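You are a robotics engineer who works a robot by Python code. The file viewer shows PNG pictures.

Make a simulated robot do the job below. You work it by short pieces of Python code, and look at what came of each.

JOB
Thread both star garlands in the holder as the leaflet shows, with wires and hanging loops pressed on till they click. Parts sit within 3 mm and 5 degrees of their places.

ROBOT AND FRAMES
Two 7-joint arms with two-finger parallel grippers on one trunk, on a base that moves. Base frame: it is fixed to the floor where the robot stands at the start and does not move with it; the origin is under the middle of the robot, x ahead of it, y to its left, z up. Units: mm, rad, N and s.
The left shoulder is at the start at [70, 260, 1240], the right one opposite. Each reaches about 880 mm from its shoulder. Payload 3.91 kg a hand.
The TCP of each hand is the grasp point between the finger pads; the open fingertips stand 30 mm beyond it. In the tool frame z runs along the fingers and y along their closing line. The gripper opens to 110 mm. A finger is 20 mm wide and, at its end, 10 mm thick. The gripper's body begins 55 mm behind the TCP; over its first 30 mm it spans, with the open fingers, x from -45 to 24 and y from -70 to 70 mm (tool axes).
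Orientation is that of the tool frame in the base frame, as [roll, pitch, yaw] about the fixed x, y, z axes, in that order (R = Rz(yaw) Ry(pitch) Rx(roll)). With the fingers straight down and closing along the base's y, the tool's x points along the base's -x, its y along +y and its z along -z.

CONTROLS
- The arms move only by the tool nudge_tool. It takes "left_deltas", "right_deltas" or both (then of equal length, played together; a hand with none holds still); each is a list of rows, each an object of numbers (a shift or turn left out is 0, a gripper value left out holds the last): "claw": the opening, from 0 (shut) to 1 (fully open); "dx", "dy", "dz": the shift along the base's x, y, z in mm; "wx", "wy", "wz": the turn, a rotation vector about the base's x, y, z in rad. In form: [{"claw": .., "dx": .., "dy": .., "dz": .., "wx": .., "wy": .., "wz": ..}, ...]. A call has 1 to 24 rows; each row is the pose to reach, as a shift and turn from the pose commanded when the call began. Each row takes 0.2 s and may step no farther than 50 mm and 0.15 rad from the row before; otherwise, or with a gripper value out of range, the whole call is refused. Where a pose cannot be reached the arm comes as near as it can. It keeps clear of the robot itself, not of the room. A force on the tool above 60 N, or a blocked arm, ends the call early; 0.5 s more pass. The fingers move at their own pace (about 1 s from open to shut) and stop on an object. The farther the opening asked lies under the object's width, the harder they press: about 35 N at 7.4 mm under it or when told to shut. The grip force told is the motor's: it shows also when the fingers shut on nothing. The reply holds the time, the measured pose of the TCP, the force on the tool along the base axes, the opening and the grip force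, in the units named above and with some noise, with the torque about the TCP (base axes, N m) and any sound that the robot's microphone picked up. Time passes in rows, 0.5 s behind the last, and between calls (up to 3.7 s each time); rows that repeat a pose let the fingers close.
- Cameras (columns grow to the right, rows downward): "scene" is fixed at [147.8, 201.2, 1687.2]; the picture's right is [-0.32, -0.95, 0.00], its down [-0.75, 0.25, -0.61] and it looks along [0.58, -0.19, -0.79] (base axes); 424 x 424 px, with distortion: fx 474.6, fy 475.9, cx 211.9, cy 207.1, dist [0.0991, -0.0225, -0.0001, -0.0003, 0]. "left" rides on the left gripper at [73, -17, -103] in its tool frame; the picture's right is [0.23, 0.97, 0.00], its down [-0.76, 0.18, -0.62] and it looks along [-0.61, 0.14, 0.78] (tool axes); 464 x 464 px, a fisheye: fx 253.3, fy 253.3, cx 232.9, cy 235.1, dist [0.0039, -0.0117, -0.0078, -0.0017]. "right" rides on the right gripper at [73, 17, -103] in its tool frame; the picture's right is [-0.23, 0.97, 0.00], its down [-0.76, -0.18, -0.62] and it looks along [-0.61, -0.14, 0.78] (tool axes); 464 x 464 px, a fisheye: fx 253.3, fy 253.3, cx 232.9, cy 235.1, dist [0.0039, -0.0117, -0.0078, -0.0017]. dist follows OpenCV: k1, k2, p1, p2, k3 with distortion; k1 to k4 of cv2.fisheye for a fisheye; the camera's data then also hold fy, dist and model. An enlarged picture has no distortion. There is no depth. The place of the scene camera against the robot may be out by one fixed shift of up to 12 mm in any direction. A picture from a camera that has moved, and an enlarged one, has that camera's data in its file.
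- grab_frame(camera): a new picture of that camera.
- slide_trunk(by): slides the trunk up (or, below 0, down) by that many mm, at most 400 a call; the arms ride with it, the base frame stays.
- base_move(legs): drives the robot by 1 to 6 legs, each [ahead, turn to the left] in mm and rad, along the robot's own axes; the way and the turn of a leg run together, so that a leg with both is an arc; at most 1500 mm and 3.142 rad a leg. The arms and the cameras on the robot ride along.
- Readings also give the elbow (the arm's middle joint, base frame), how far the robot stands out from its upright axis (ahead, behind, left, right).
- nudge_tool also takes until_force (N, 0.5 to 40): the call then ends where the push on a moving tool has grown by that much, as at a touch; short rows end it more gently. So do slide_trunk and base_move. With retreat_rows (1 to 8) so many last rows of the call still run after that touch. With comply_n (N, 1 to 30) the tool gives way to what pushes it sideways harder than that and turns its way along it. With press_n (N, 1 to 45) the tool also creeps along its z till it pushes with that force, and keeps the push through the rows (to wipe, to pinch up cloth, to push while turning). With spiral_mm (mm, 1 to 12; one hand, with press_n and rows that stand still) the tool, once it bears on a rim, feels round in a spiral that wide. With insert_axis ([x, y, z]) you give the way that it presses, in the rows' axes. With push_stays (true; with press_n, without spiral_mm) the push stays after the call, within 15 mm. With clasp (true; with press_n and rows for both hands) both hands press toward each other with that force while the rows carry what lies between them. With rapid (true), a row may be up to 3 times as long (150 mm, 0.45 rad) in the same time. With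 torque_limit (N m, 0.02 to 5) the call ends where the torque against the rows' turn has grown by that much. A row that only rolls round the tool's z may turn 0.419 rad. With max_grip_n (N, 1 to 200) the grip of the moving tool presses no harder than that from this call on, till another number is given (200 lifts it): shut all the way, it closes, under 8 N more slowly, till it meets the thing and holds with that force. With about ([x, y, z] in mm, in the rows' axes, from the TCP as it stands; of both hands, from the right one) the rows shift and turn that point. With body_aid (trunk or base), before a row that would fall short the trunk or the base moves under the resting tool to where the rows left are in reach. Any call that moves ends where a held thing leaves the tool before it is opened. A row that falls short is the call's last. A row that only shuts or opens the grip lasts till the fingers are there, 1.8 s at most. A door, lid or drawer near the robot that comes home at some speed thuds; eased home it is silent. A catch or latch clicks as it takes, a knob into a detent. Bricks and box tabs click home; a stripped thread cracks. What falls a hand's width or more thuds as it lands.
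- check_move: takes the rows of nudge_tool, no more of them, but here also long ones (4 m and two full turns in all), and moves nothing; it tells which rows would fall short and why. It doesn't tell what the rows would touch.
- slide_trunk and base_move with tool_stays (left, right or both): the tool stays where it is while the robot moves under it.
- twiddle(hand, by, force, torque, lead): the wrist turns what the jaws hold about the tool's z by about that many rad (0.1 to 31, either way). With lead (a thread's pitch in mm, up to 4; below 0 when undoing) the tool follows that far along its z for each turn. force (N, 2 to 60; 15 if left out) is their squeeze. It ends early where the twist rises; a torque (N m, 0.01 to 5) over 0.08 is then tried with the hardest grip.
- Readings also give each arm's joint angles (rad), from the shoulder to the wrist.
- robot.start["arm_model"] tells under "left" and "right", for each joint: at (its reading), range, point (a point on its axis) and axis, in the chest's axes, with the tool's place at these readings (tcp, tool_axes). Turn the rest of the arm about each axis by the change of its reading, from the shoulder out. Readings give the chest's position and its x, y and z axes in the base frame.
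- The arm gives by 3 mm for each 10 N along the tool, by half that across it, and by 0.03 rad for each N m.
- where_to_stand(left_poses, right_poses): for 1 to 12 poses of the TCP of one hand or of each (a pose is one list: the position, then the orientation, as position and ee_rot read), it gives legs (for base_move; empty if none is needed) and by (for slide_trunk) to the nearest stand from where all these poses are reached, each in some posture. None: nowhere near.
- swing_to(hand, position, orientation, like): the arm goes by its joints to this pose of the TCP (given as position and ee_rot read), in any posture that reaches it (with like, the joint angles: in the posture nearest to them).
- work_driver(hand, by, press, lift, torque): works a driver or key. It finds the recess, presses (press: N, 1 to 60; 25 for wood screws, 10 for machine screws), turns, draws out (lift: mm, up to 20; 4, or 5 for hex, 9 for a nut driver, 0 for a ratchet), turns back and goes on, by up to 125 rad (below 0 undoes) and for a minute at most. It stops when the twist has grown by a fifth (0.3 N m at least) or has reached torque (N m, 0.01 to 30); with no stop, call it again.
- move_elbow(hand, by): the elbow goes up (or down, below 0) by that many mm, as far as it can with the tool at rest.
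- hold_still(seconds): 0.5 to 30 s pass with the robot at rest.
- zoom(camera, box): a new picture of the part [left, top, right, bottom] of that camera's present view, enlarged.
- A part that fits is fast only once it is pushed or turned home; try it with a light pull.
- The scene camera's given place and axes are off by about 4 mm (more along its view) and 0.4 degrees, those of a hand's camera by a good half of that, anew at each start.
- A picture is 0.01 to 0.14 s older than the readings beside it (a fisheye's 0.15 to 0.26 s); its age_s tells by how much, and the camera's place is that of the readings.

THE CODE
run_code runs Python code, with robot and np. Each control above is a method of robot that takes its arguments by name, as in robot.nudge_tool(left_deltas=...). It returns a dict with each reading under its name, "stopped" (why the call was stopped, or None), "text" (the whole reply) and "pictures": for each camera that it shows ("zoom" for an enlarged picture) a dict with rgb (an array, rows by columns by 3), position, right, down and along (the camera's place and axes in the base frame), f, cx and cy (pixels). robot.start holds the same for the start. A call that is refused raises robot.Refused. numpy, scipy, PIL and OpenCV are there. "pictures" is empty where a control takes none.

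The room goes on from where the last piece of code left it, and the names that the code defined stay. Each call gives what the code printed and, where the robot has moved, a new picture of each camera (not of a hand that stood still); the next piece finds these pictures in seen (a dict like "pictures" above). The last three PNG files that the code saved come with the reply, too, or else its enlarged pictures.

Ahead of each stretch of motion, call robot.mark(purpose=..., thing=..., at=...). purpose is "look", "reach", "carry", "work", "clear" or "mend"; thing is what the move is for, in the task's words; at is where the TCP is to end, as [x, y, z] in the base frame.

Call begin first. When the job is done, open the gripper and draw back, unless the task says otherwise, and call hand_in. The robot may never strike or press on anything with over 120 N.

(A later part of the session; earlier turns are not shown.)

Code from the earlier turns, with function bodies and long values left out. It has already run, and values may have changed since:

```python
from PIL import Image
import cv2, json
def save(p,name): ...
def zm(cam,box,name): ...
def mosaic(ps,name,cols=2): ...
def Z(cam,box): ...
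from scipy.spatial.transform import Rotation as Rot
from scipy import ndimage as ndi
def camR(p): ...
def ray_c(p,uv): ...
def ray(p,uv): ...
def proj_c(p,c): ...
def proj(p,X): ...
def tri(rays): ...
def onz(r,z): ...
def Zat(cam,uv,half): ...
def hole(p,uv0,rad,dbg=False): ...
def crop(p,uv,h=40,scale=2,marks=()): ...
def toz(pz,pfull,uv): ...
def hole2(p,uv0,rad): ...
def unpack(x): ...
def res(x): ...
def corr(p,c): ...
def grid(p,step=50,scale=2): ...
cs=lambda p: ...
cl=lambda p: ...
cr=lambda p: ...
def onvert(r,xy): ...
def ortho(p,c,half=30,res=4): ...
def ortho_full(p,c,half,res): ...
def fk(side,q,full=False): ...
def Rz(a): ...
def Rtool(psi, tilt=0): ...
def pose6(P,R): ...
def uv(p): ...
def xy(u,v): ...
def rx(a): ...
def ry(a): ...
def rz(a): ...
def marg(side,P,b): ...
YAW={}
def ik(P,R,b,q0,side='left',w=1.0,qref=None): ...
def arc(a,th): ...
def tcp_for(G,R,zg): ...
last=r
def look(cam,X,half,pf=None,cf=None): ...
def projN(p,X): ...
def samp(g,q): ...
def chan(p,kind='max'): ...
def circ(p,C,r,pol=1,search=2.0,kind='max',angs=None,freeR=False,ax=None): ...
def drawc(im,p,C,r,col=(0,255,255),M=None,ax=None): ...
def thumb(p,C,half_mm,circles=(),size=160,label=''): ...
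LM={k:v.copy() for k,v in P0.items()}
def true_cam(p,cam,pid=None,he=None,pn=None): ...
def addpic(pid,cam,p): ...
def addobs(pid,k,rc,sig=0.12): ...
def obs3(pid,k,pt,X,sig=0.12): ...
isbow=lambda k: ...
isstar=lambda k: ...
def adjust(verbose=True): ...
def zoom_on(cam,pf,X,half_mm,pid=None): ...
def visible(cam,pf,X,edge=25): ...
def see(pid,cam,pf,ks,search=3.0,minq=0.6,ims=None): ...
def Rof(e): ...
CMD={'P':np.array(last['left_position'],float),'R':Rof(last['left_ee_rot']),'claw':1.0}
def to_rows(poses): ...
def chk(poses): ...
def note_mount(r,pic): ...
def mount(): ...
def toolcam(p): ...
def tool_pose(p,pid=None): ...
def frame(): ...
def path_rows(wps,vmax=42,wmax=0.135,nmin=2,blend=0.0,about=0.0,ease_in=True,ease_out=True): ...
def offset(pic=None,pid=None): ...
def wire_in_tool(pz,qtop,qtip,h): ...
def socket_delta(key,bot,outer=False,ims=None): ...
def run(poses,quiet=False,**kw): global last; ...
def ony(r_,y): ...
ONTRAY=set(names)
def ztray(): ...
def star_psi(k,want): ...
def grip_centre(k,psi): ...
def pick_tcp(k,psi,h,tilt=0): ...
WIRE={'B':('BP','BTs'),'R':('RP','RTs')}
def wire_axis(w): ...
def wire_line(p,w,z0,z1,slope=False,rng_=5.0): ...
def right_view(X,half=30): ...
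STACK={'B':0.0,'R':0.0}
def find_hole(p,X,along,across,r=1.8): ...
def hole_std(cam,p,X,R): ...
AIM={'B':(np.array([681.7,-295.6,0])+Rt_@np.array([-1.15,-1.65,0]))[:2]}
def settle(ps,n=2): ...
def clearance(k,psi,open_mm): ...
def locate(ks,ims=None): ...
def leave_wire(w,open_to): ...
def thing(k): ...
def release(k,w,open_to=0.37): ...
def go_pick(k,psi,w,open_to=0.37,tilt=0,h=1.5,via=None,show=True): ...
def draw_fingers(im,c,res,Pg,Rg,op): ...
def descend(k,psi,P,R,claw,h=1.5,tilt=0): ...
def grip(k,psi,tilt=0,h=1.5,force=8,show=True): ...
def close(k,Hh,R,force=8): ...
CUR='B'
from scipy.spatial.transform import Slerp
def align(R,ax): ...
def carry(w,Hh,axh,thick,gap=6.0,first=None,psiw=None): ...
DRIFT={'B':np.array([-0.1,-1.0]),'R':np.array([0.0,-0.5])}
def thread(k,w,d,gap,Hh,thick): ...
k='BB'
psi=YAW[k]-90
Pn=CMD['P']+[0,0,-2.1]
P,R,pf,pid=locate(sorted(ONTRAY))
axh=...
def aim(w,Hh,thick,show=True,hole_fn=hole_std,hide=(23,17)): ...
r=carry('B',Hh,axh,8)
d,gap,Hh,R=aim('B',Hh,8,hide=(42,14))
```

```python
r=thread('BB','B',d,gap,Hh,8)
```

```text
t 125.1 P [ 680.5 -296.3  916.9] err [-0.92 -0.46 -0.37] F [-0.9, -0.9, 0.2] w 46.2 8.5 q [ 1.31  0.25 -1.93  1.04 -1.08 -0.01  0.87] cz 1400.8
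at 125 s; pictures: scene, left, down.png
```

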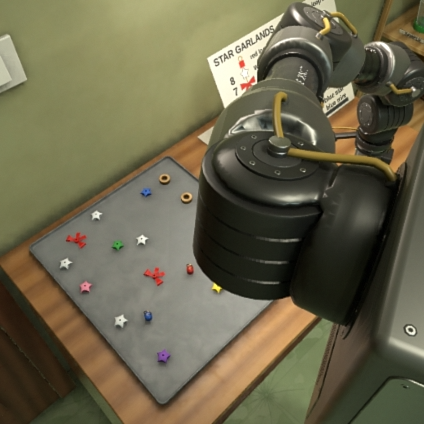

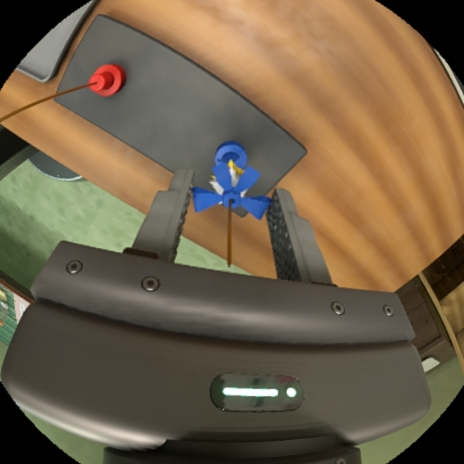

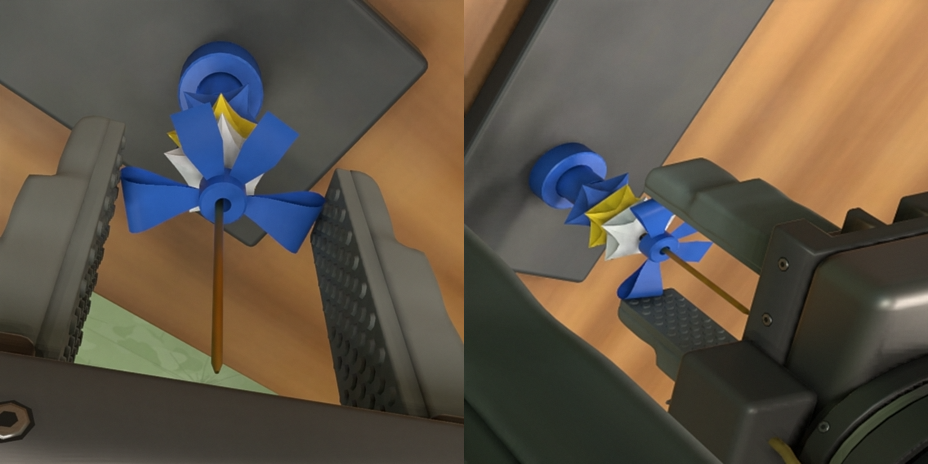

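```python
def descend(k,psi,P,R,claw,h=1.5,tilt=0):
    Pg,Rg=pick_tcp(k,psi,h,tilt); dW=Rot.from_matrix(Rg@R.T).as_rotvec(); Rn=Rot.from_rotvec(dW).as_matrix()@CMD['R']; Pn=CMD['P']+(Pg-P); z=-Rg[:,2]
    D=np.dot(CMD['P']-Pn,z)
    ps=[(Pn+z*D*a+(CMD['P']-Pn-z*D)*b,Rn,claw) for a,b in ((0.85,0.4),(0.56,0),(0.27,0),(0.06,0),(0,0),(0,0),(0,0))]
    return run(ps,until_force=4)
def grip(k,psi,tilt=0,h=1.5,force=8):
    P,R,pf,pid=locate(sorted(ONTRAY)); Pg,Rg=pick_tcp(k,psi,h,tilt); left=R.T@(Pg-P); Hh=R.T@(LM[k]-P); print('left over (tool)',left,'hole',Hh)
    if abs(left[0])>(1.15 if isstar(k) else 2.5) or abs(left[1])>2.5 or left[2]>(1.6 if isstar(k) else 0.7):
        Pn=CMD['P']+(Pg-P)*[1,1,1 if left[2]>0 else 0]
        run([(Pn,CMD['R'],CMD['claw'])]*3,until_force=4)
        P,R,pf,pid=locate(sorted(ONTRAY)); left=R.T@(Pg-P); Hh=R.T@(LM[k]-P); print('left over (tool)',left,'hole',Hh)
        if abs(left[0])>(1.5 if isstar(k) else 3) or left[2]>(2 if isstar(k) else 1): print('CHECK'); return None,None
    return close(k,Hh,R,force)
def fetch(k,psi,w,open_to=0.36,h=1.8,tilt=0):
    r=go_pick(k,psi,w,open_to=open_to,tilt=tilt)
    if r is None or r['stopped']: return None,None
    pC=right_view(LM[WIRE[w][0]]+[0,0,50],70); Image.fromarray(pC['rgb']).save('a.png')
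    P,R,pf,pid=locate(sorted(ONTRAY)); r=descend(k,psi,P,R,open_to,h=h,tilt=tilt)
    if r['stopped']: return None,None
    return grip(k,psi,tilt,h=1.5 if isstar(k) else 1.1)
release('BB','B',0.54)
k='Y2'; psi=star_psi(k,-130); Hh,axh=fetch(k,psi,'B')
```

```text
t 125.9 P [ 680.6 -296.4  916.6] err [-0.82 -0.56 -0.67] F [0.0, 0.0, -0.4] w 59.4 0.0 q [ 1.31  0.25 -1.93  1.03 -1.08 -0.01  0.87] cz 1400.8
Y2 psi -139.5 clear [(13.5, 'W2'), (55.5, 'RB1')]
t 129.9 P [586.5  50.6 851. ] err [-1.11  0.17 -1.7 ] F [-0.1, 0.3, 0.7] w 39.5 0.0 q [ 1.02  1.03 -2.07  1.95 -0.7  -0.58  0.6 ] cz 1398.8
left17 {'P1': 0.02, 'W2': 0.09, 'Y2': 0.07} noise [ 1.08 -0.41  0.36 -0.    0.28  1.55]
t 131.5 P [587.6  50.3 839.2] err [0.13 0.09 0.47] F [0.7, -0.4, 0.1] w 39.5 0.1 q [ 1.    1.01 -2.07  1.91 -0.66 -0.57  0.56] cz 1398.8
left18 {'W2': 0.01} noise [ 0.61 -0.38  0.31 -0.3  -0.26  0.21]
left over (tool) [-0.45  0.75  2.25] hole [-0.49 -0.67 21.75]
t 132.3 P [586.5  47.4 835.4] err [-1.1  -1.94 -1.08] F [0.5, -0.4, 0.3] w 39.5 0.1 q [ 0.99  1.   -2.07  1.9  -0.66 -0.57  0.57] cz 1398.8
left19 {'W2': 0.01} noise [ 0.33  0.47 -0.36  0.34 -0.15  0.13]
left over (tool) [ 1.83 -1.51 -1.48] hole [ 1.81 -2.93 18.03]
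CHECK
at 132 s; pictures: scene, left, a.png
```

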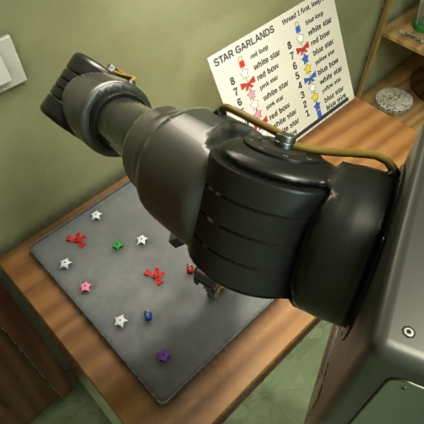

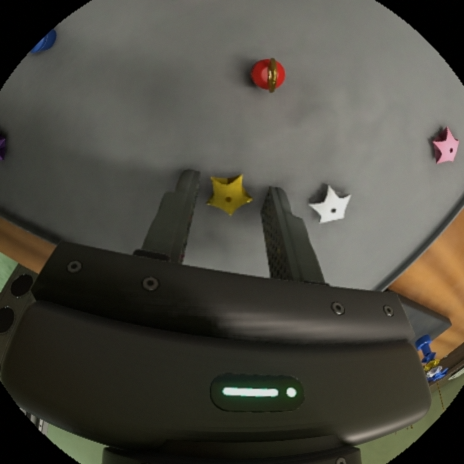

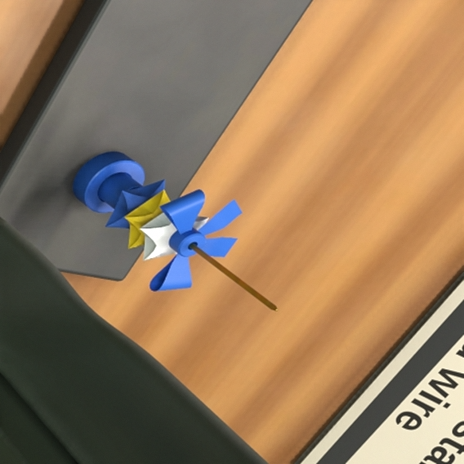

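```python
def chan(p,kind='max'):
    a=p['rgb'].astype(float)
    g={'max':a.max(2),'red':a[...,0]-a[...,2],'blue':a[...,2]-a[...,0],'sat':a.max(2)-a.min(2),'mean':a.mean(2)}[kind]
    return ndi.gaussian_filter(g,0.8)
def hole_fit(p,C,r=1.8,search=0.6):
    """circle fit on colour edges of either sign"""
    img=ndi.gaussian_filter(np.log(p['rgb'].astype(float)+12),(0.9,0.9,0)); C=np.array(C,float)
    an=np.radians(np.arange(0,360,7.5)); D=np.column_stack([np.cos(an),np.sin(an),0*an])
    mmpx=(camR(p).T@(C-p['position']))[2]/p['f']; dl=max(mmpx*1.0,0.18)
    def E(X): return np.sqrt(sum((samp(img[...,c],projN(p,X+dl*D))-samp(img[...,c],projN(p,X-dl*D)))**2 for c in range(3)))
    for rg,st in ((search,max(search/16,0.1)),(0.25,0.025)):
        t=np.arange(-rg,rg+1e-6,st); G=np.stack(np.meshgrid(t,t),-1).reshape(-1,2); O=C+np.column_stack([G,0*G[:,0]])
        e=E(O[:,None]+r*D); sc=np.log(e+0.015).mean(1); i=np.argmax(sc); C=O[i]
    e0=e[i]; ein=E((C+(r-0.6)*D)[None])[0]; eout=E((C+(r+0.6)*D)[None])[0]
    return C,float((e0>1.5*np.maximum(ein,eout)).mean())
def visible(cam,pf,X,edge=25):
    t=true_cam(pf,cam); c=camR(t).T@(X-t['position']); q=proj_c(t,c)
    return c[2]>0.55*np.linalg.norm(c) and 8<q[0]<456 and 8<q[1]<262
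def see(pid,cam,pf,ks,search=3.0,minq=0.55,ims=None):
    addpic(pid,cam,pf)
    for k in ks:
        if not visible(cam,pf,LM[k]): continue
        p=zoom_on(cam,pf,LM[k],22,pid); C,qual=hole_fit(p,LM[k],1.8,search); d=np.linalg.norm(C-p['position'])
        if qual>=minq: obs3(pid,k,p,C,max(0.06,d/3000))
        if ims is not None: ims.append(thumb(p,C,18,[(C,1.8)],label='%s %.2f'%(k,qual)))
ims=[]; P,R,pf,pid=locate(sorted(ONTRAY),ims); mosaic(ims,'b.png',6)
Pg,Rg=pick_tcp(k,psi,1.5); print(R.T@(Pg-P),R.T@(LM[k]-P))
pz=Z('left',[170,140,310,280]); Image.fromarray(grid(pz)).save('a.png'); print(hole_fit(toolcam(pz),R.T@(LM[k]-P),1.8,3))
```

```text
left20 {'P1': 0.01, 'W2': 0.05, 'Y2': 0.03} noise [ 0.24  0.92  0.21  0.41 -0.17  0.36]
[ 1.59 -1.11 -0.92] [ 1.57 -2.54 18.59]
(array([ 1.59, -2.49, 18.59]), 0.9583333333333334)
at 132 s; pictures: b.png, a.png
```

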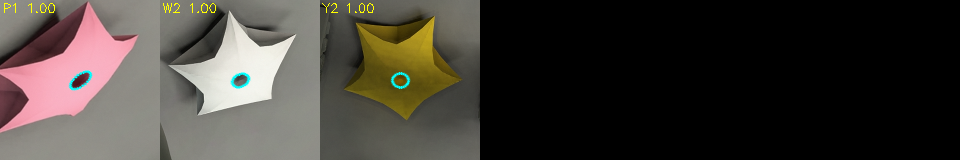

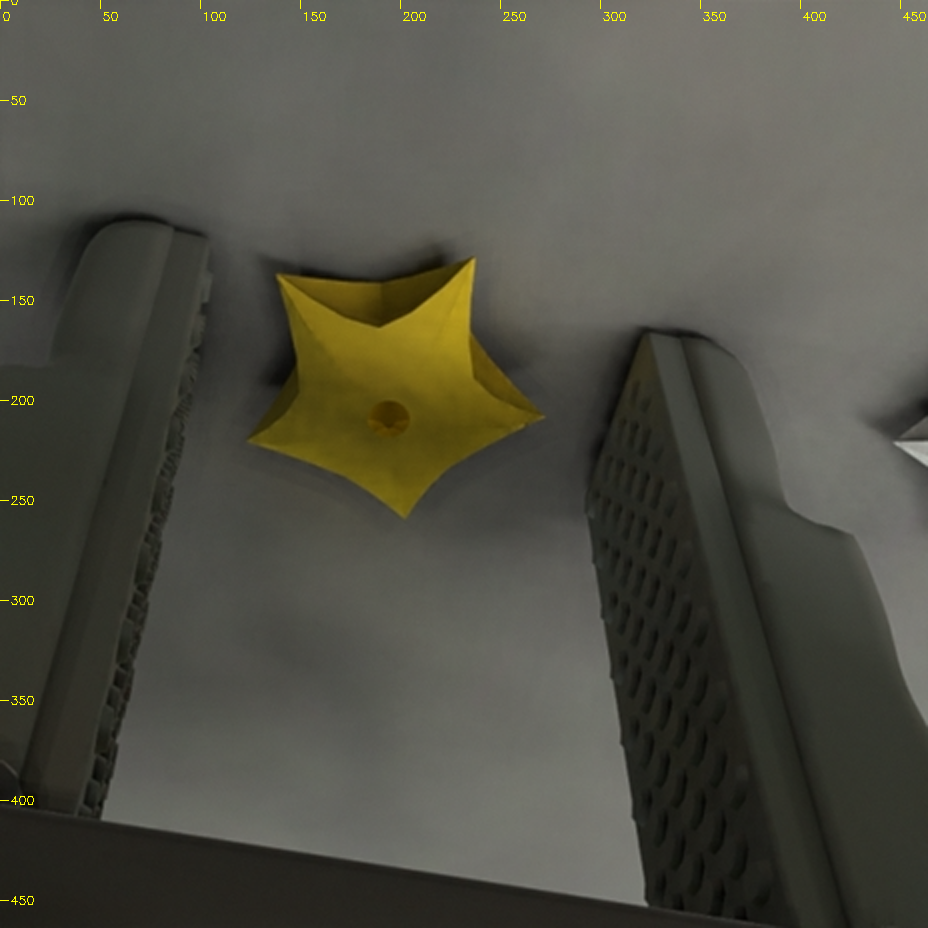

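```python
def close(k,Hh,R,force=8,shift=None):
    robot.mark(purpose='carry',thing=thing(k),at=[float(v) for v in LM[WIRE[CUR][1]]+[0,0,35]])
    rows=[]; Pn=CMD['P']
    if shift is not None: Pn=Pn+shift; rows=[(Pn,CMD['R'],CMD['claw'])]
    r=run(rows+[(Pn,CMD['R'],0.0)],max_grip_n=force); ONTRAY.discard(k)
    pz=Z('left',[180,150,290,260] if not isbow(k) else [165,135,305,275]); tc=toolcam(pz)
    C,q=hole_fit(tc,Hh*[0.3,0.5,1],1.8,3.2); im=pz['rgb'].copy(); drawc(im,tc,C,1.8); Image.fromarray(im).save('grip.png'); print('in hand',C,round(q,2))
    return C,R.T@np.array([0,0,1.])
def hole_std(cam,p,X,R):
    if cam=='left': return hole_fit(p,X,1.8,2.0)
    C,sc=find_hole(p,X,8,5); C,_,q=circ(p,C,1.8,1,0.5); return C,q
aim.__defaults__=(True,hole_std,(23,17))
Hh,axh=close(k,R.T@(LM[k]-P),R,shift=R@np.array([1.0,-0.4,0]))
if abs(last['left_grip_width']-25.7)<0.8:
    r=carry('B',Hh,axh,12); d,gap,Hh,R=aim('B',Hh,12)
```

```text
t 133.8 P [587.9  50.5 835.7] err [-0.21  0.21 -0.78] F [-0.7, -0.6, -0.6] w 25.7 4.7 q [ 0.99  1.01 -2.07  1.9  -0.66 -0.57  0.56] cz 1398.8
in hand [ 0.27 -1.55 18.59] 1.0
t 137.5 P [ 678.5 -296.8  982.4] err [-2.68  0.42 -0.83] F [0.6, 0.3, 0.4] w 25.7 4.7 q [ 1.44  0.3  -1.92  1.23 -1.17  0.    0.99] cz 1397.5
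aim [ 0.67 -0.89] gap 4.2 Hh [ 0.25 -1.57 18.59] ['left wire 0.49 off -0.8 slope 0.000 len 35 hole 1.00', 'right wire 0.86 off -0.3 slope 0.000 len 41 hole 0.85']
at 138 s; pictures: scene, left, grip.png, aim.png
```

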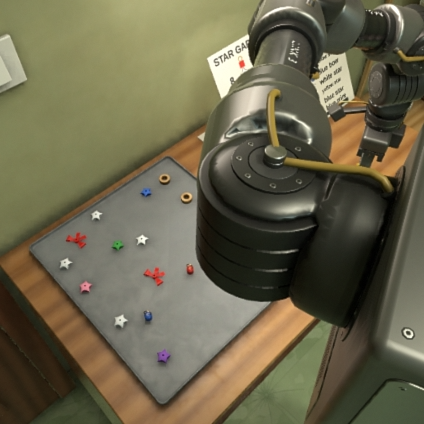

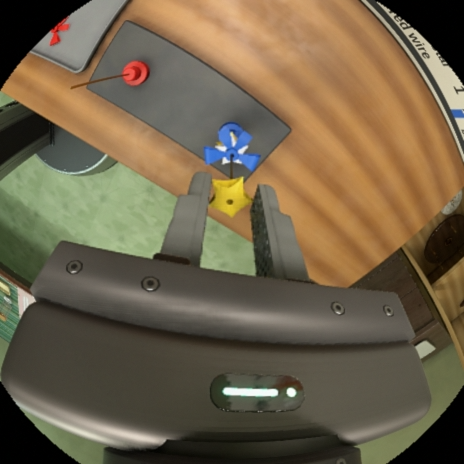

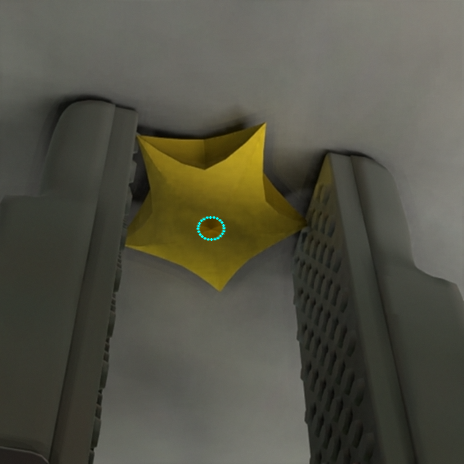

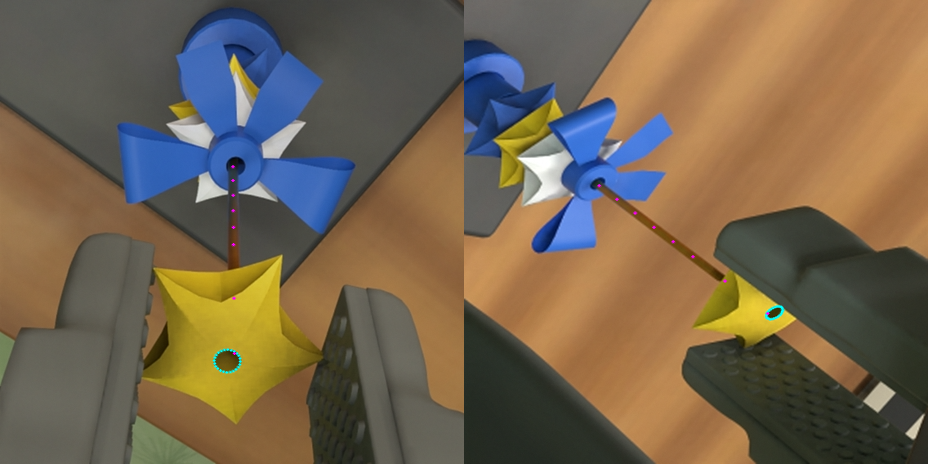

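```python
r=thread('Y2','B',d,gap,Hh,12); print(AIM)
```

```text
t 141.2 P [ 680.7 -299.6  928.3] err [-1.08 -0.78  2.6 ] F [-0.5, 0.9, -0.7] w 25.7 5.1 q [ 1.35  0.25 -1.95  1.08 -1.09 -0.    0.9 ] cz 1397.5
    ["stopped in row 14 (left hand): the force on the tool changed by as much as was asked; the commanded pose now lies on the row's line, as far along as the tool got"]
{'B': array([ 680.5 , -296.45])}
at 141 s; pictures: scene, left, down.png
```

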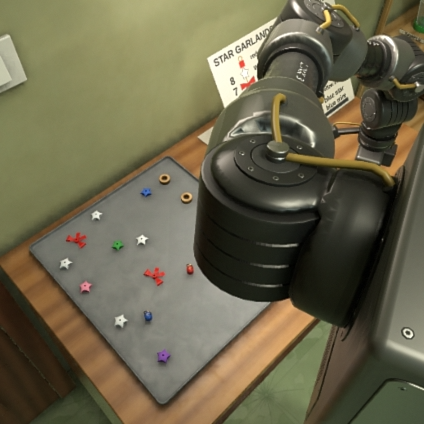

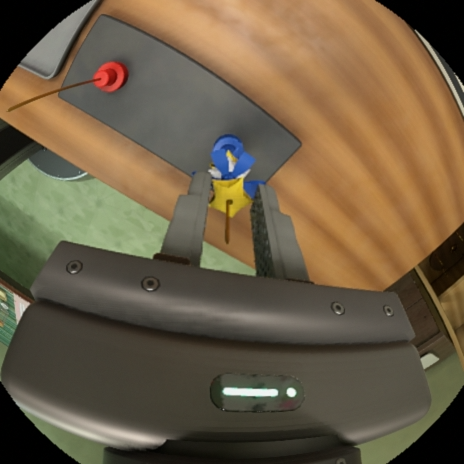

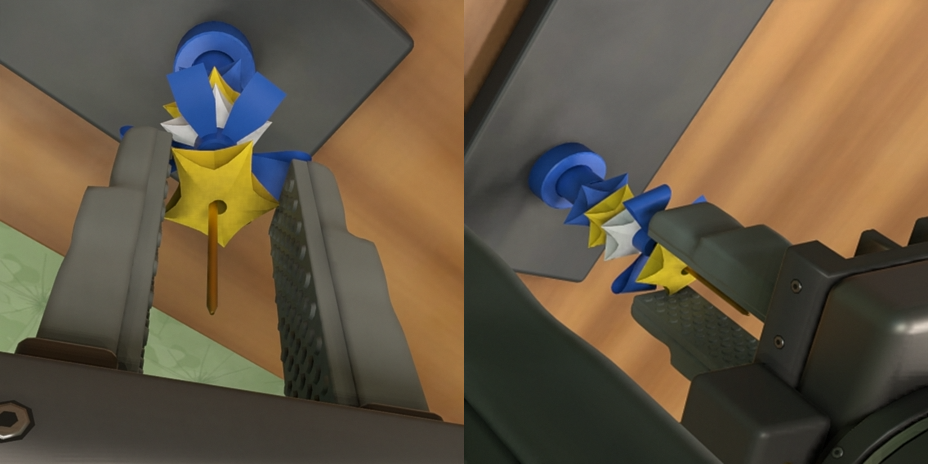

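```python
release('Y2','B')
k='B2'; psi=star_psi(k,-75); Hh,axh=fetch(k,psi,'B')
```

```text
t 141.8 P [ 681.2 -298.7  929.7] err [-0.55  0.05  1.41] F [-0.4, 0.0, 0.6] w 40.5 0.1 q [ 1.35  0.25 -1.95  1.08 -1.09 -0.    0.9 ] cz 1397.5
B2 psi -74.7 clear [(89.2, 'W4'), (104.4, 'W6')]
t 145.7 P [877.2 129.8 854.5] err [-2.08 -3.4   1.8 ] F [-0.2, 0.0, -0.6] w 39.8 0.0 q [ 1.05  0.94 -1.88  0.77 -0.82  0.26  0.98] cz 1396.5
left21 {'B2': 0.01, 'P1': 0.02, 'W4': 0.03} noise [ 0.91  1.43  0.06 -0.38 -0.2  -0.64]
t 147.3 P [879.4 134.3 835.3] err [-0.91 -0.22  1.05] F [0.5, 1.0, 0.8] w 39.8 0.1 q [ 1.    0.89 -1.88  0.67 -0.78  0.31  0.97] cz 1396.5
left22 {'B2': 0.02, 'P1': 0.01} noise [ 0.67  1.39 -0.33  0.39 -0.12  0.52]
left over (tool) [-1.6  -1.59 -1.53] hole [-1.52 -3.08 17.97]
t 148.1 P [878.4 131.3 835.8] err [-0.78 -1.27  1.55] F [-1.0, 0.1, 1.7] w 39.8 0.0 q [ 1.    0.89 -1.88  0.67 -0.78  0.31  0.97] cz 1396.5
left23 {'B2': 0.02, 'P1': 0.01} noise [ 1.36  1.51 -0.74  0.65 -0.39  0.74]
left over (tool) [ 0.2  -0.42 -1.62] hole [ 0.26 -1.88 17.88]
t 149.5 P [878.6 131.4 835.8] err [-0.58 -1.17  1.55] F [-0.7, -0.6, 1.6] w 25.6 8.5 q [ 1.    0.89 -1.88  0.66 -0.78  0.31  0.97] cz 1396.5
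in hand [ 0.35 -1.84 17.88] 1.0
at 150 s; pictures: scene, left, a.png, grip.png
```

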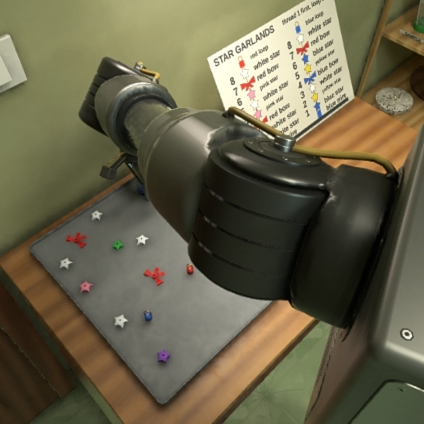

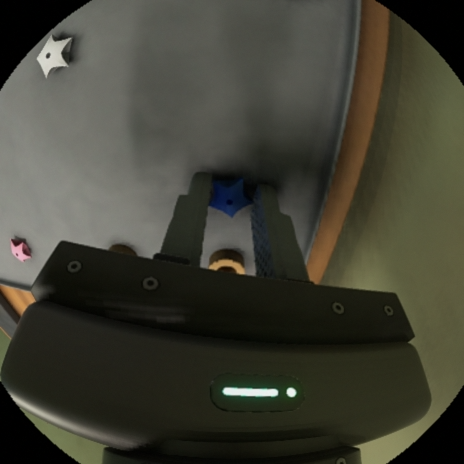

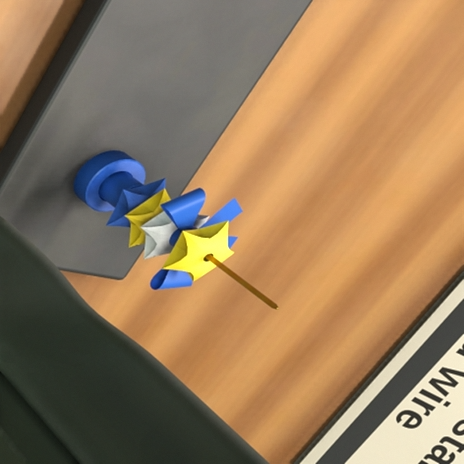

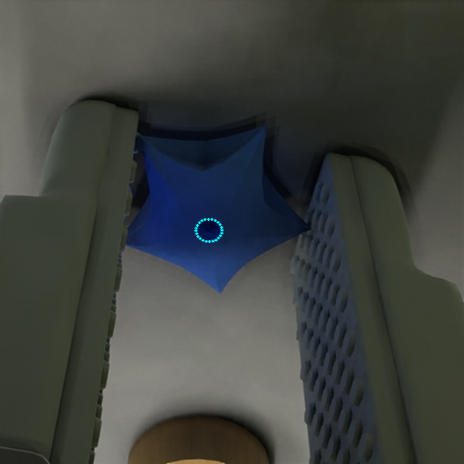

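```python
def go_pick(k,psi,w,open_to=0.37,tilt=0,h=1.5,via=None,pose=None):
    Pg,Rg=pose or pick_tcp(k,psi,h,tilt); print(k,'psi',round(psi,1),'clear',clearance(k,psi,open_to*110))
    robot.mark(purpose='reach',thing=thing(k),at=[float(v) for v in Pg])
    wps=leave_wire(w,max(CMD['claw'],0.3)); Pl=wps[-1][0]
    dv=Pg-Pl; dist=np.linalg.norm(dv[:2]); e=dv/dist; e[2]=0
    sr=np.dot(LM['RTs']-Pl,e); s1=min(max(sr+45,40),dist*0.8)
    sl=Slerp([0,1],Rot.from_matrix(np.array([CMD['R'],Rg])))
    wps+=[(Pl+e*s1+[0,0,2],sl(min(s1/dist*1.1,1)).as_matrix(),open_to)]
    wps+=via or []
    wps+=[(Pg-Rg[:,2]*55-e*min(10,dist*0.1),Rg,open_to),(Pg-Rg[:,2]*30,Rg,open_to,22),(Pg-Rg[:,2]*15,Rg,open_to,12)]
    ps=settle(path_rows(wps,blend=0.7),1); t=robot.check_move(left_deltas=to_rows(ps[:24]))['text']
    if 'every row is in reach' not in t: print(len(ps),t); return None
    if len(ps)>24:
        n=len(ps)-24; run(ps[:max(n,3)],quiet=True); return run(ps[max(n,3):])
    return run(ps)
r=carry('B',Hh,axh,12); d,gap,Hh,R=aim('B',Hh,12)
```

```text
t 153.8 P [ 680.6 -298.6  983.6] err [-1.1  -0.76  1.07] F [-0.2, 0.2, -0.2] w 25.5 8.9 q [ 1.43  0.31 -1.87  1.22 -1.2  -0.02  0.96] cz 1398.1
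aim [-0.25 -0.48] gap 6.5 Hh [ 0.35 -1.84 17.88] ['left wire 0.66 off -1.2 slope 0.000 len 25 hole 1.00', 'right wire 0.88 off -0.4 slope 0.000 len 31 hole 0.89']
at 154 s; pictures: scene, left, aim.png
```

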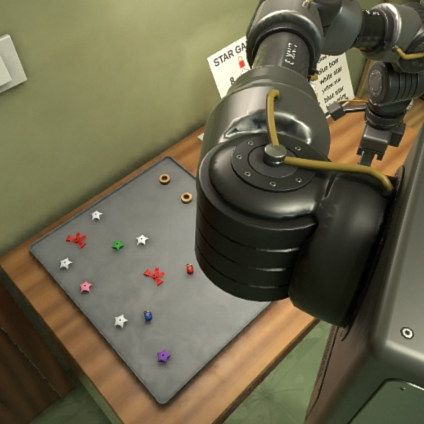

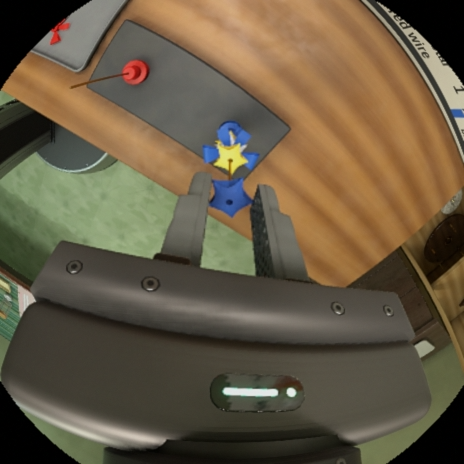

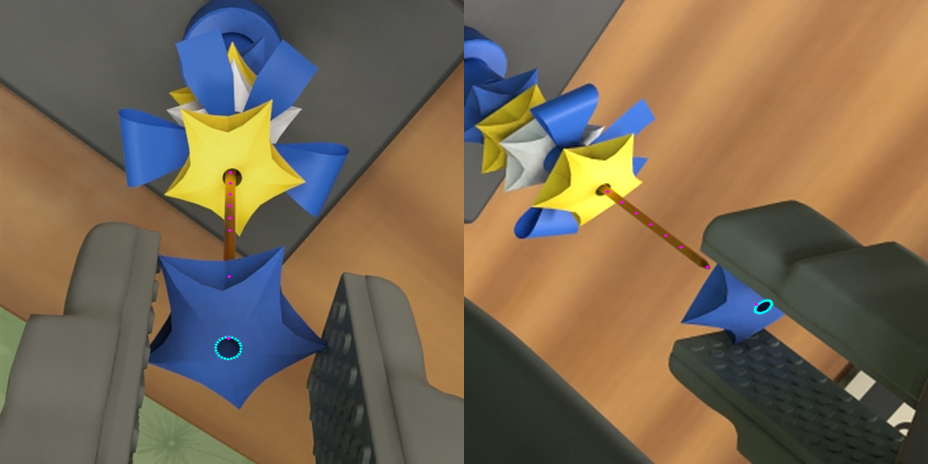

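```python
r=thread('B2','B',d,gap,Hh,12)
def threaded(w,Hh,thick):
    P,R=tool_pose(frame()); return (P+R@Hh)[2]-thick-(LM[WIRE[w][0]][2]+STACK[w])
g=threaded('B',Hh,12); print('above seat',g)
if g<7 and not r['stopped']:
    release('B2','B'); k='RB2'; psi=YAW[k]-90; Hh,axh=fetch(k,psi,'B',open_to=0.54,h=1.3)
```

```text
t 157.0 P [ 680.6 -299.3  942.2] err [-0.79 -0.43  7.48] F [-1.8, 1.4, 0.0] w 25.5 9.0 q [ 1.37  0.27 -1.92  1.11 -1.12 -0.    0.92] cz 1398.2
    ["stopped in row 13 (left hand): the force on the tool changed by as much as was asked; the commanded pose now lies on the row's line, as far along as the tool got"]
above seat 9.816132834090581
at 157 s; pictures: scene, left, down.png
```

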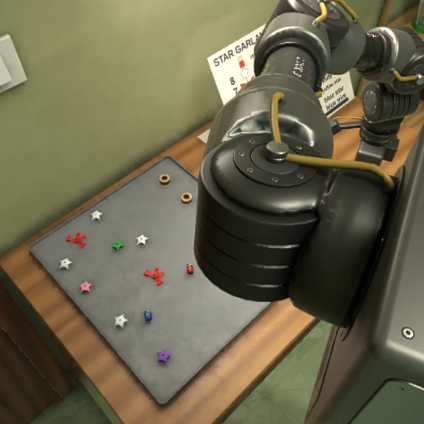

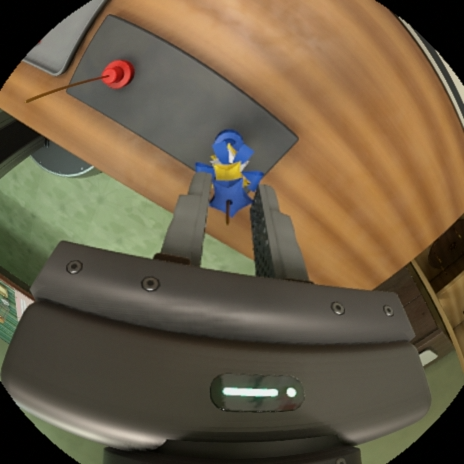

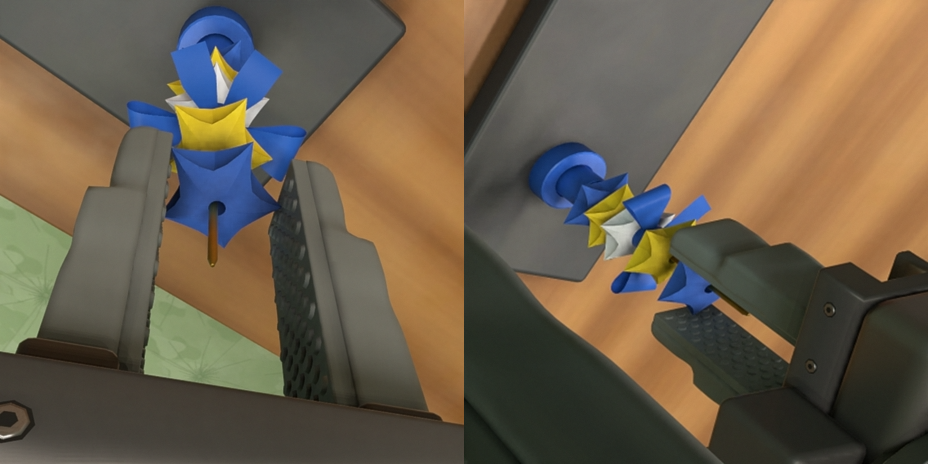

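```python
DRIFT['B']=np.array([-0.5,-0.1])
release('B2','B'); k='RB2'; psi=YAW[k]-90; Hh,axh=fetch(k,psi,'B',open_to=0.54,h=1.3)
```

```text
t 157.8 P [ 682.  -301.3  942.5] err [ 0.6  -2.53  0.31] F [-0.4, 0.2, 0.3] w 40.3 0.0 q [ 1.36  0.27 -1.92  1.1  -1.12  0.    0.91] cz 1398.2
RB2 psi -59.9 clear [(39.0, 'W4'), (57.0, 'G')]
t 161.9 P [652.  168.2 851.5] err [-1.35 -1.13 -0.2 ] F [0.0, -0.9, -0.7] w 59.2 0.1 q [ 0.89  1.31 -1.94  1.79 -0.57 -0.36  1.58] cz 1397.1
left24 {'G': 0.08, 'RB2': 0.03, 'W6': 0.04} noise [ 0.86  1.1  -0.57  0.45 -0.47 -0.1 ]
t 163.5 P [652.7 168.8 838.8] err [-1.08 -1.59  1.02] F [0.3, -0.3, 0.7] w 59.2 0.1 q [ 0.88  1.28 -1.99  1.75 -0.5  -0.35  1.57] cz 1398.0
left25 {'G': 0.03, 'RB2': 0.02} noise [ 0.11  1.94 -1.56  0.27  0.74  1.09]
left over (tool) [-0.85 -0.45  1.87] hole [-0.74 -0.49 24.99]
t 164.3 P [653.6 168.9 837. ] err [-0.23 -0.52  1.08] F [0.7, 0.1, 0.4] w 59.2 0.1 q [ 0.87  1.28 -1.99  1.75 -0.5  -0.34  1.57] cz 1398.0
left26 {'G': 0.05, 'RB2': 0.05} noise [ 1.19  0.46 -1.31 -0.15  0.65  1.46]
left over (tool) [ 0.22 -0.95 -0.28] hole [ 0.33 -1.   22.85]
t 165.7 P [654.1 169.2 837.3] err [ 0.27 -0.22  1.38] F [-0.1, 0.6, 1.7] w 46.9 7.4 q [ 0.87  1.28 -1.98  1.74 -0.5  -0.34  1.57] cz 1398.1
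in hand [ 0.52 -0.58 22.85] 1.0
at 166 s; pictures: scene, left, a.png, grip.png
```

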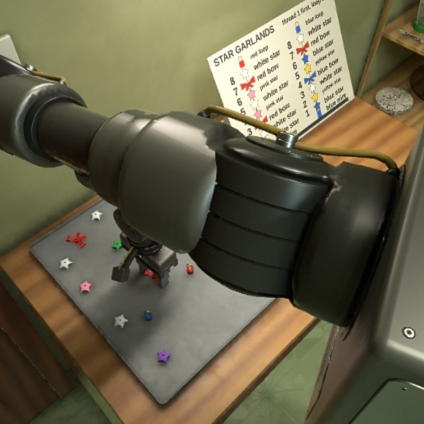

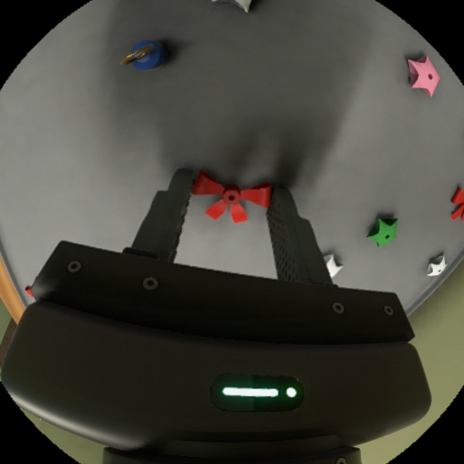

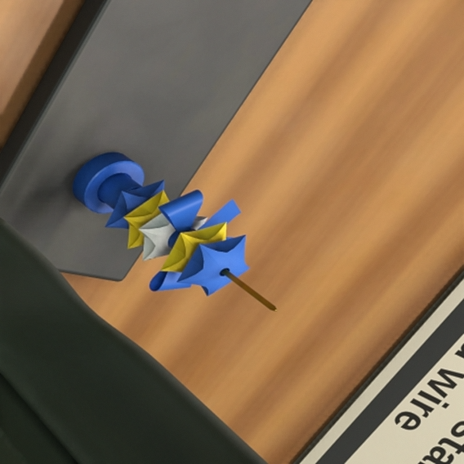

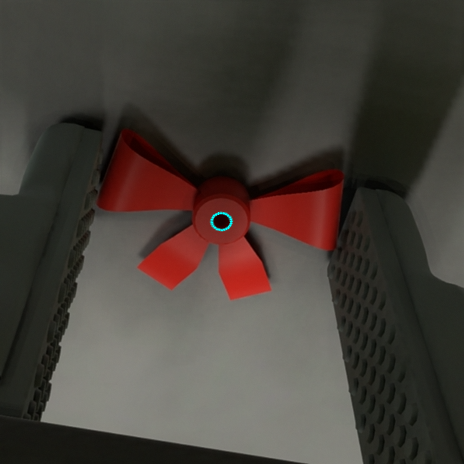

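```python
r=carry('B',Hh,axh,8); d,gap,Hh,R=aim('B',Hh,8,hide=(14,20))
```

```text
t 169.8 P [ 680.1 -300.   983.1] err [-0.42 -2.65 -0.4 ] F [-0.2, 0.3, -0.2] w 46.9 7.5 q [ 1.43  0.3  -1.87  1.21 -1.2  -0.02  0.96] cz 1396.1
aim [0.23 3.94] gap 7.0 Hh [ 0.53 -0.65 22.85] ['left wire 0.72 off -0.3 slope 0.000 len 22 hole 1.00', 'right wire 0.90 off -0.1 slope 0.000 len 16 hole 1.00']
at 170 s; pictures: scene, left, aim.png
```

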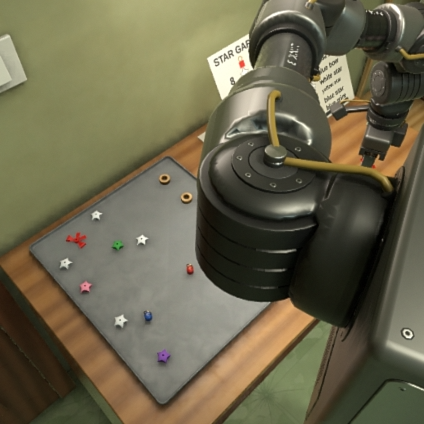

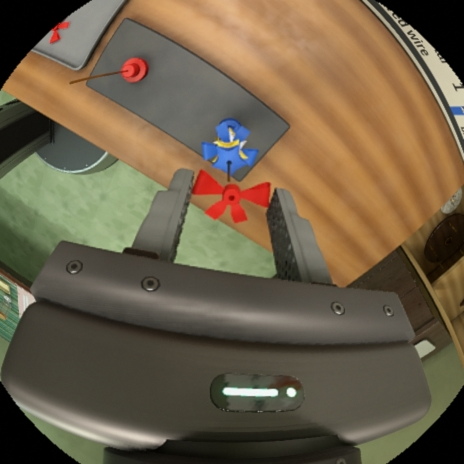

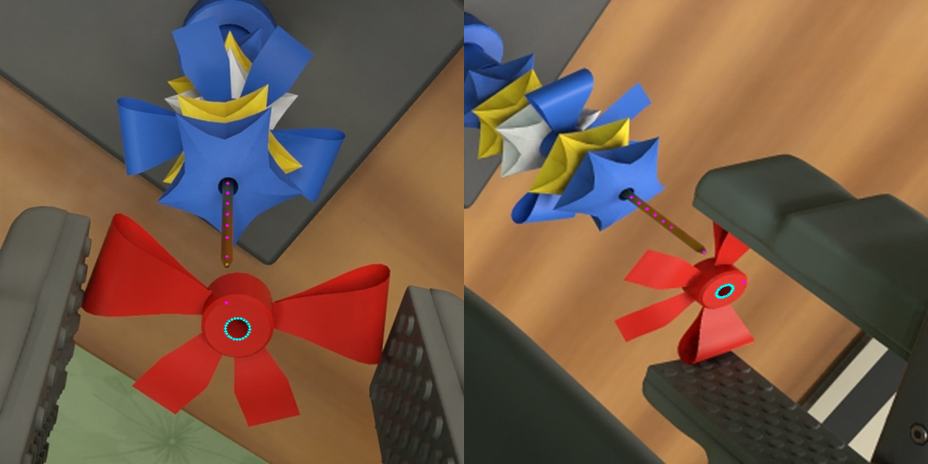

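```python
def trim(w,d,gap,Hh,to_gap=3.5):
    Pn=CMD['P']+[d[0],d[1],-max(gap-to_gap,0)]; P0_=CMD['P'].copy(); dz=Pn[2]-P0_[2]
    AIM[w]=(Pn+CMD['R']@Hh)[:2]
    return run([(P0_+[d[0]*0.7,d[1]*0.7,dz*0.3],CMD['R'],0),(P0_+[d[0],d[1],dz*0.75],CMD['R'],0)]+[(Pn,CMD['R'],0)]*3)
r=trim('B',d,gap,Hh,4.5); d,gap,Hh,R=aim('B',Hh,8,hide=(14,20))
```

```text
t 170.9 P [ 679.2 -296.3  981.2] err [-1.55 -2.89  0.22] F [0.1, -0.1, -0.4] w 46.9 7.8 q [ 1.42  0.31 -1.87  1.23 -1.2  -0.02  0.96] cz 1396.1
aim [-0.92 -1.37] gap 4.5 Hh [ 0.53 -0.61 22.85] ['left wire 0.81 off -1.3 slope 0.000 len 20 hole 1.00', 'right wire 0.91 off -0.6 slope 0.000 len 14 hole 1.00']
at 171 s; pictures: scene, left, aim.png
```

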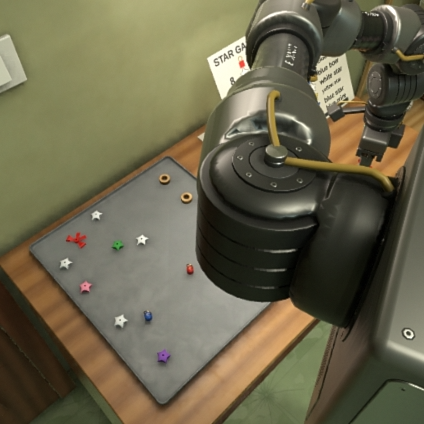

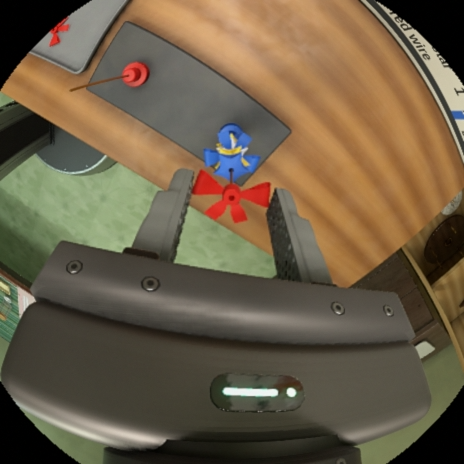

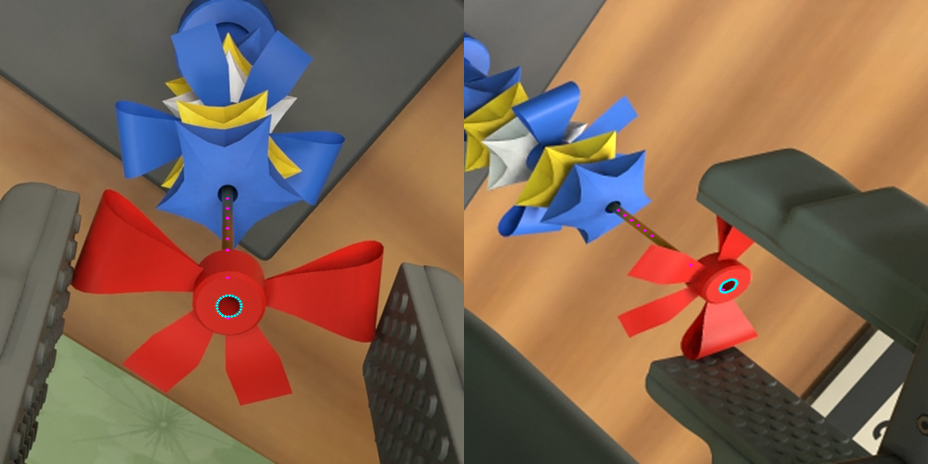

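```python
r=trim('B',d*0.7,gap,Hh,2.8); d,gap,Hh,R=aim('B',Hh,8,hide=(14,20))
```

```text
t 172.0 P [ 678.2 -295.3  977.2] err [-1.9  -0.93 -2.13] F [-0.1, -0.2, 0.5] w 46.9 7.4 q [ 1.42  0.31 -1.87  1.22 -1.2  -0.03  0.96] cz 1396.1
aim [ 0.03 -1.53] gap 0.9 Hh [ 0.56 -0.64 22.85] ['left wire 0.80 off -1.0 slope 0.000 len 16 hole 1.00', 'right wire 0.91 off -0.6 slope 0.000 len 10 hole 1.00']
at 172 s; pictures: scene, aim.png
```

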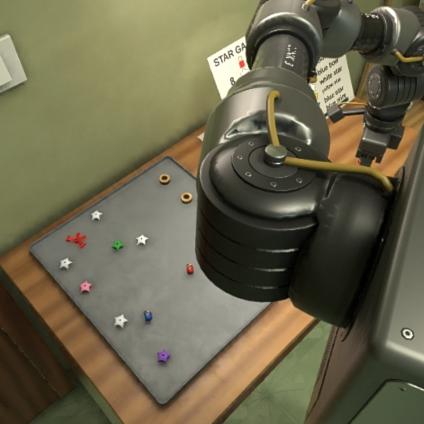

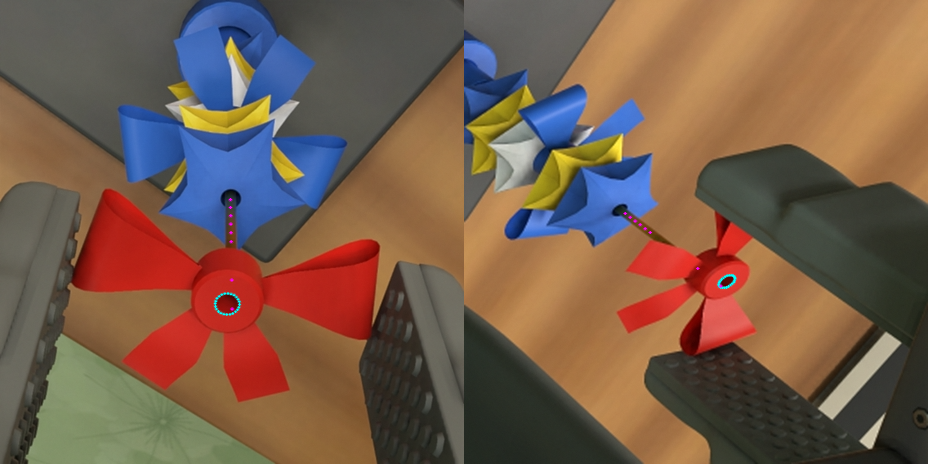

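```python
r=trim('B',d*0.85,gap,Hh,5); d,gap,Hh,R=aim('B',Hh,8,hide=(14,20))
```

```text
t 173.1 P [ 679.2 -296.4  980.1] err [-0.92 -0.73  0.77] F [-0.2, 0.3, 1.2] w 46.9 7.0 q [ 1.42  0.31 -1.87  1.22 -1.2  -0.02  0.96] cz 1396.1
aim [0.16 0.79] gap 1.6 Hh [ 0.56 -0.64 22.85] ['left wire 0.72 off -1.7 slope 0.000 len 17 hole 1.00', 'right wire 0.91 off -0.5 slope 0.000 len 11 hole 1.00']
at 173 s; pictures: scene, aim.png
```

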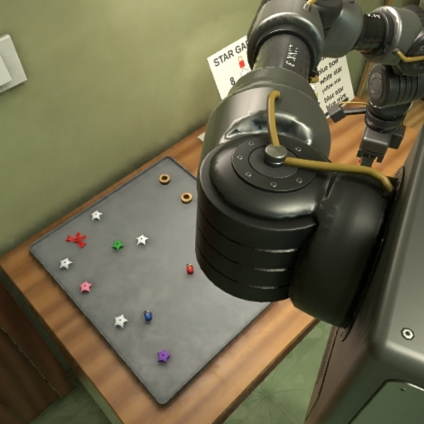

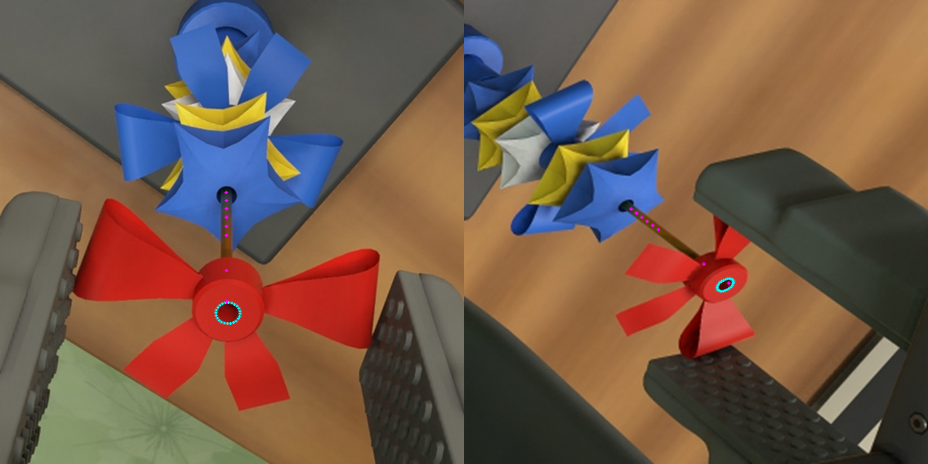

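```python
r=thread('RB2','B',d*0.5,gap,Hh,8); print(threaded('B',Hh,8),AIM)
```

```text
t 175.3 P [ 679.9 -296.5  949. ] err [-0.11 -1.19  0.59] F [0.6, -0.8, -0.4] w 46.9 7.1 q [ 1.36  0.29 -1.89  1.15 -1.15 -0.04  0.92] cz 1396.1
1.5587917743205253 {'B': array([ 680.  , -294.74])}
at 175 s; pictures: scene, left, down.png
```

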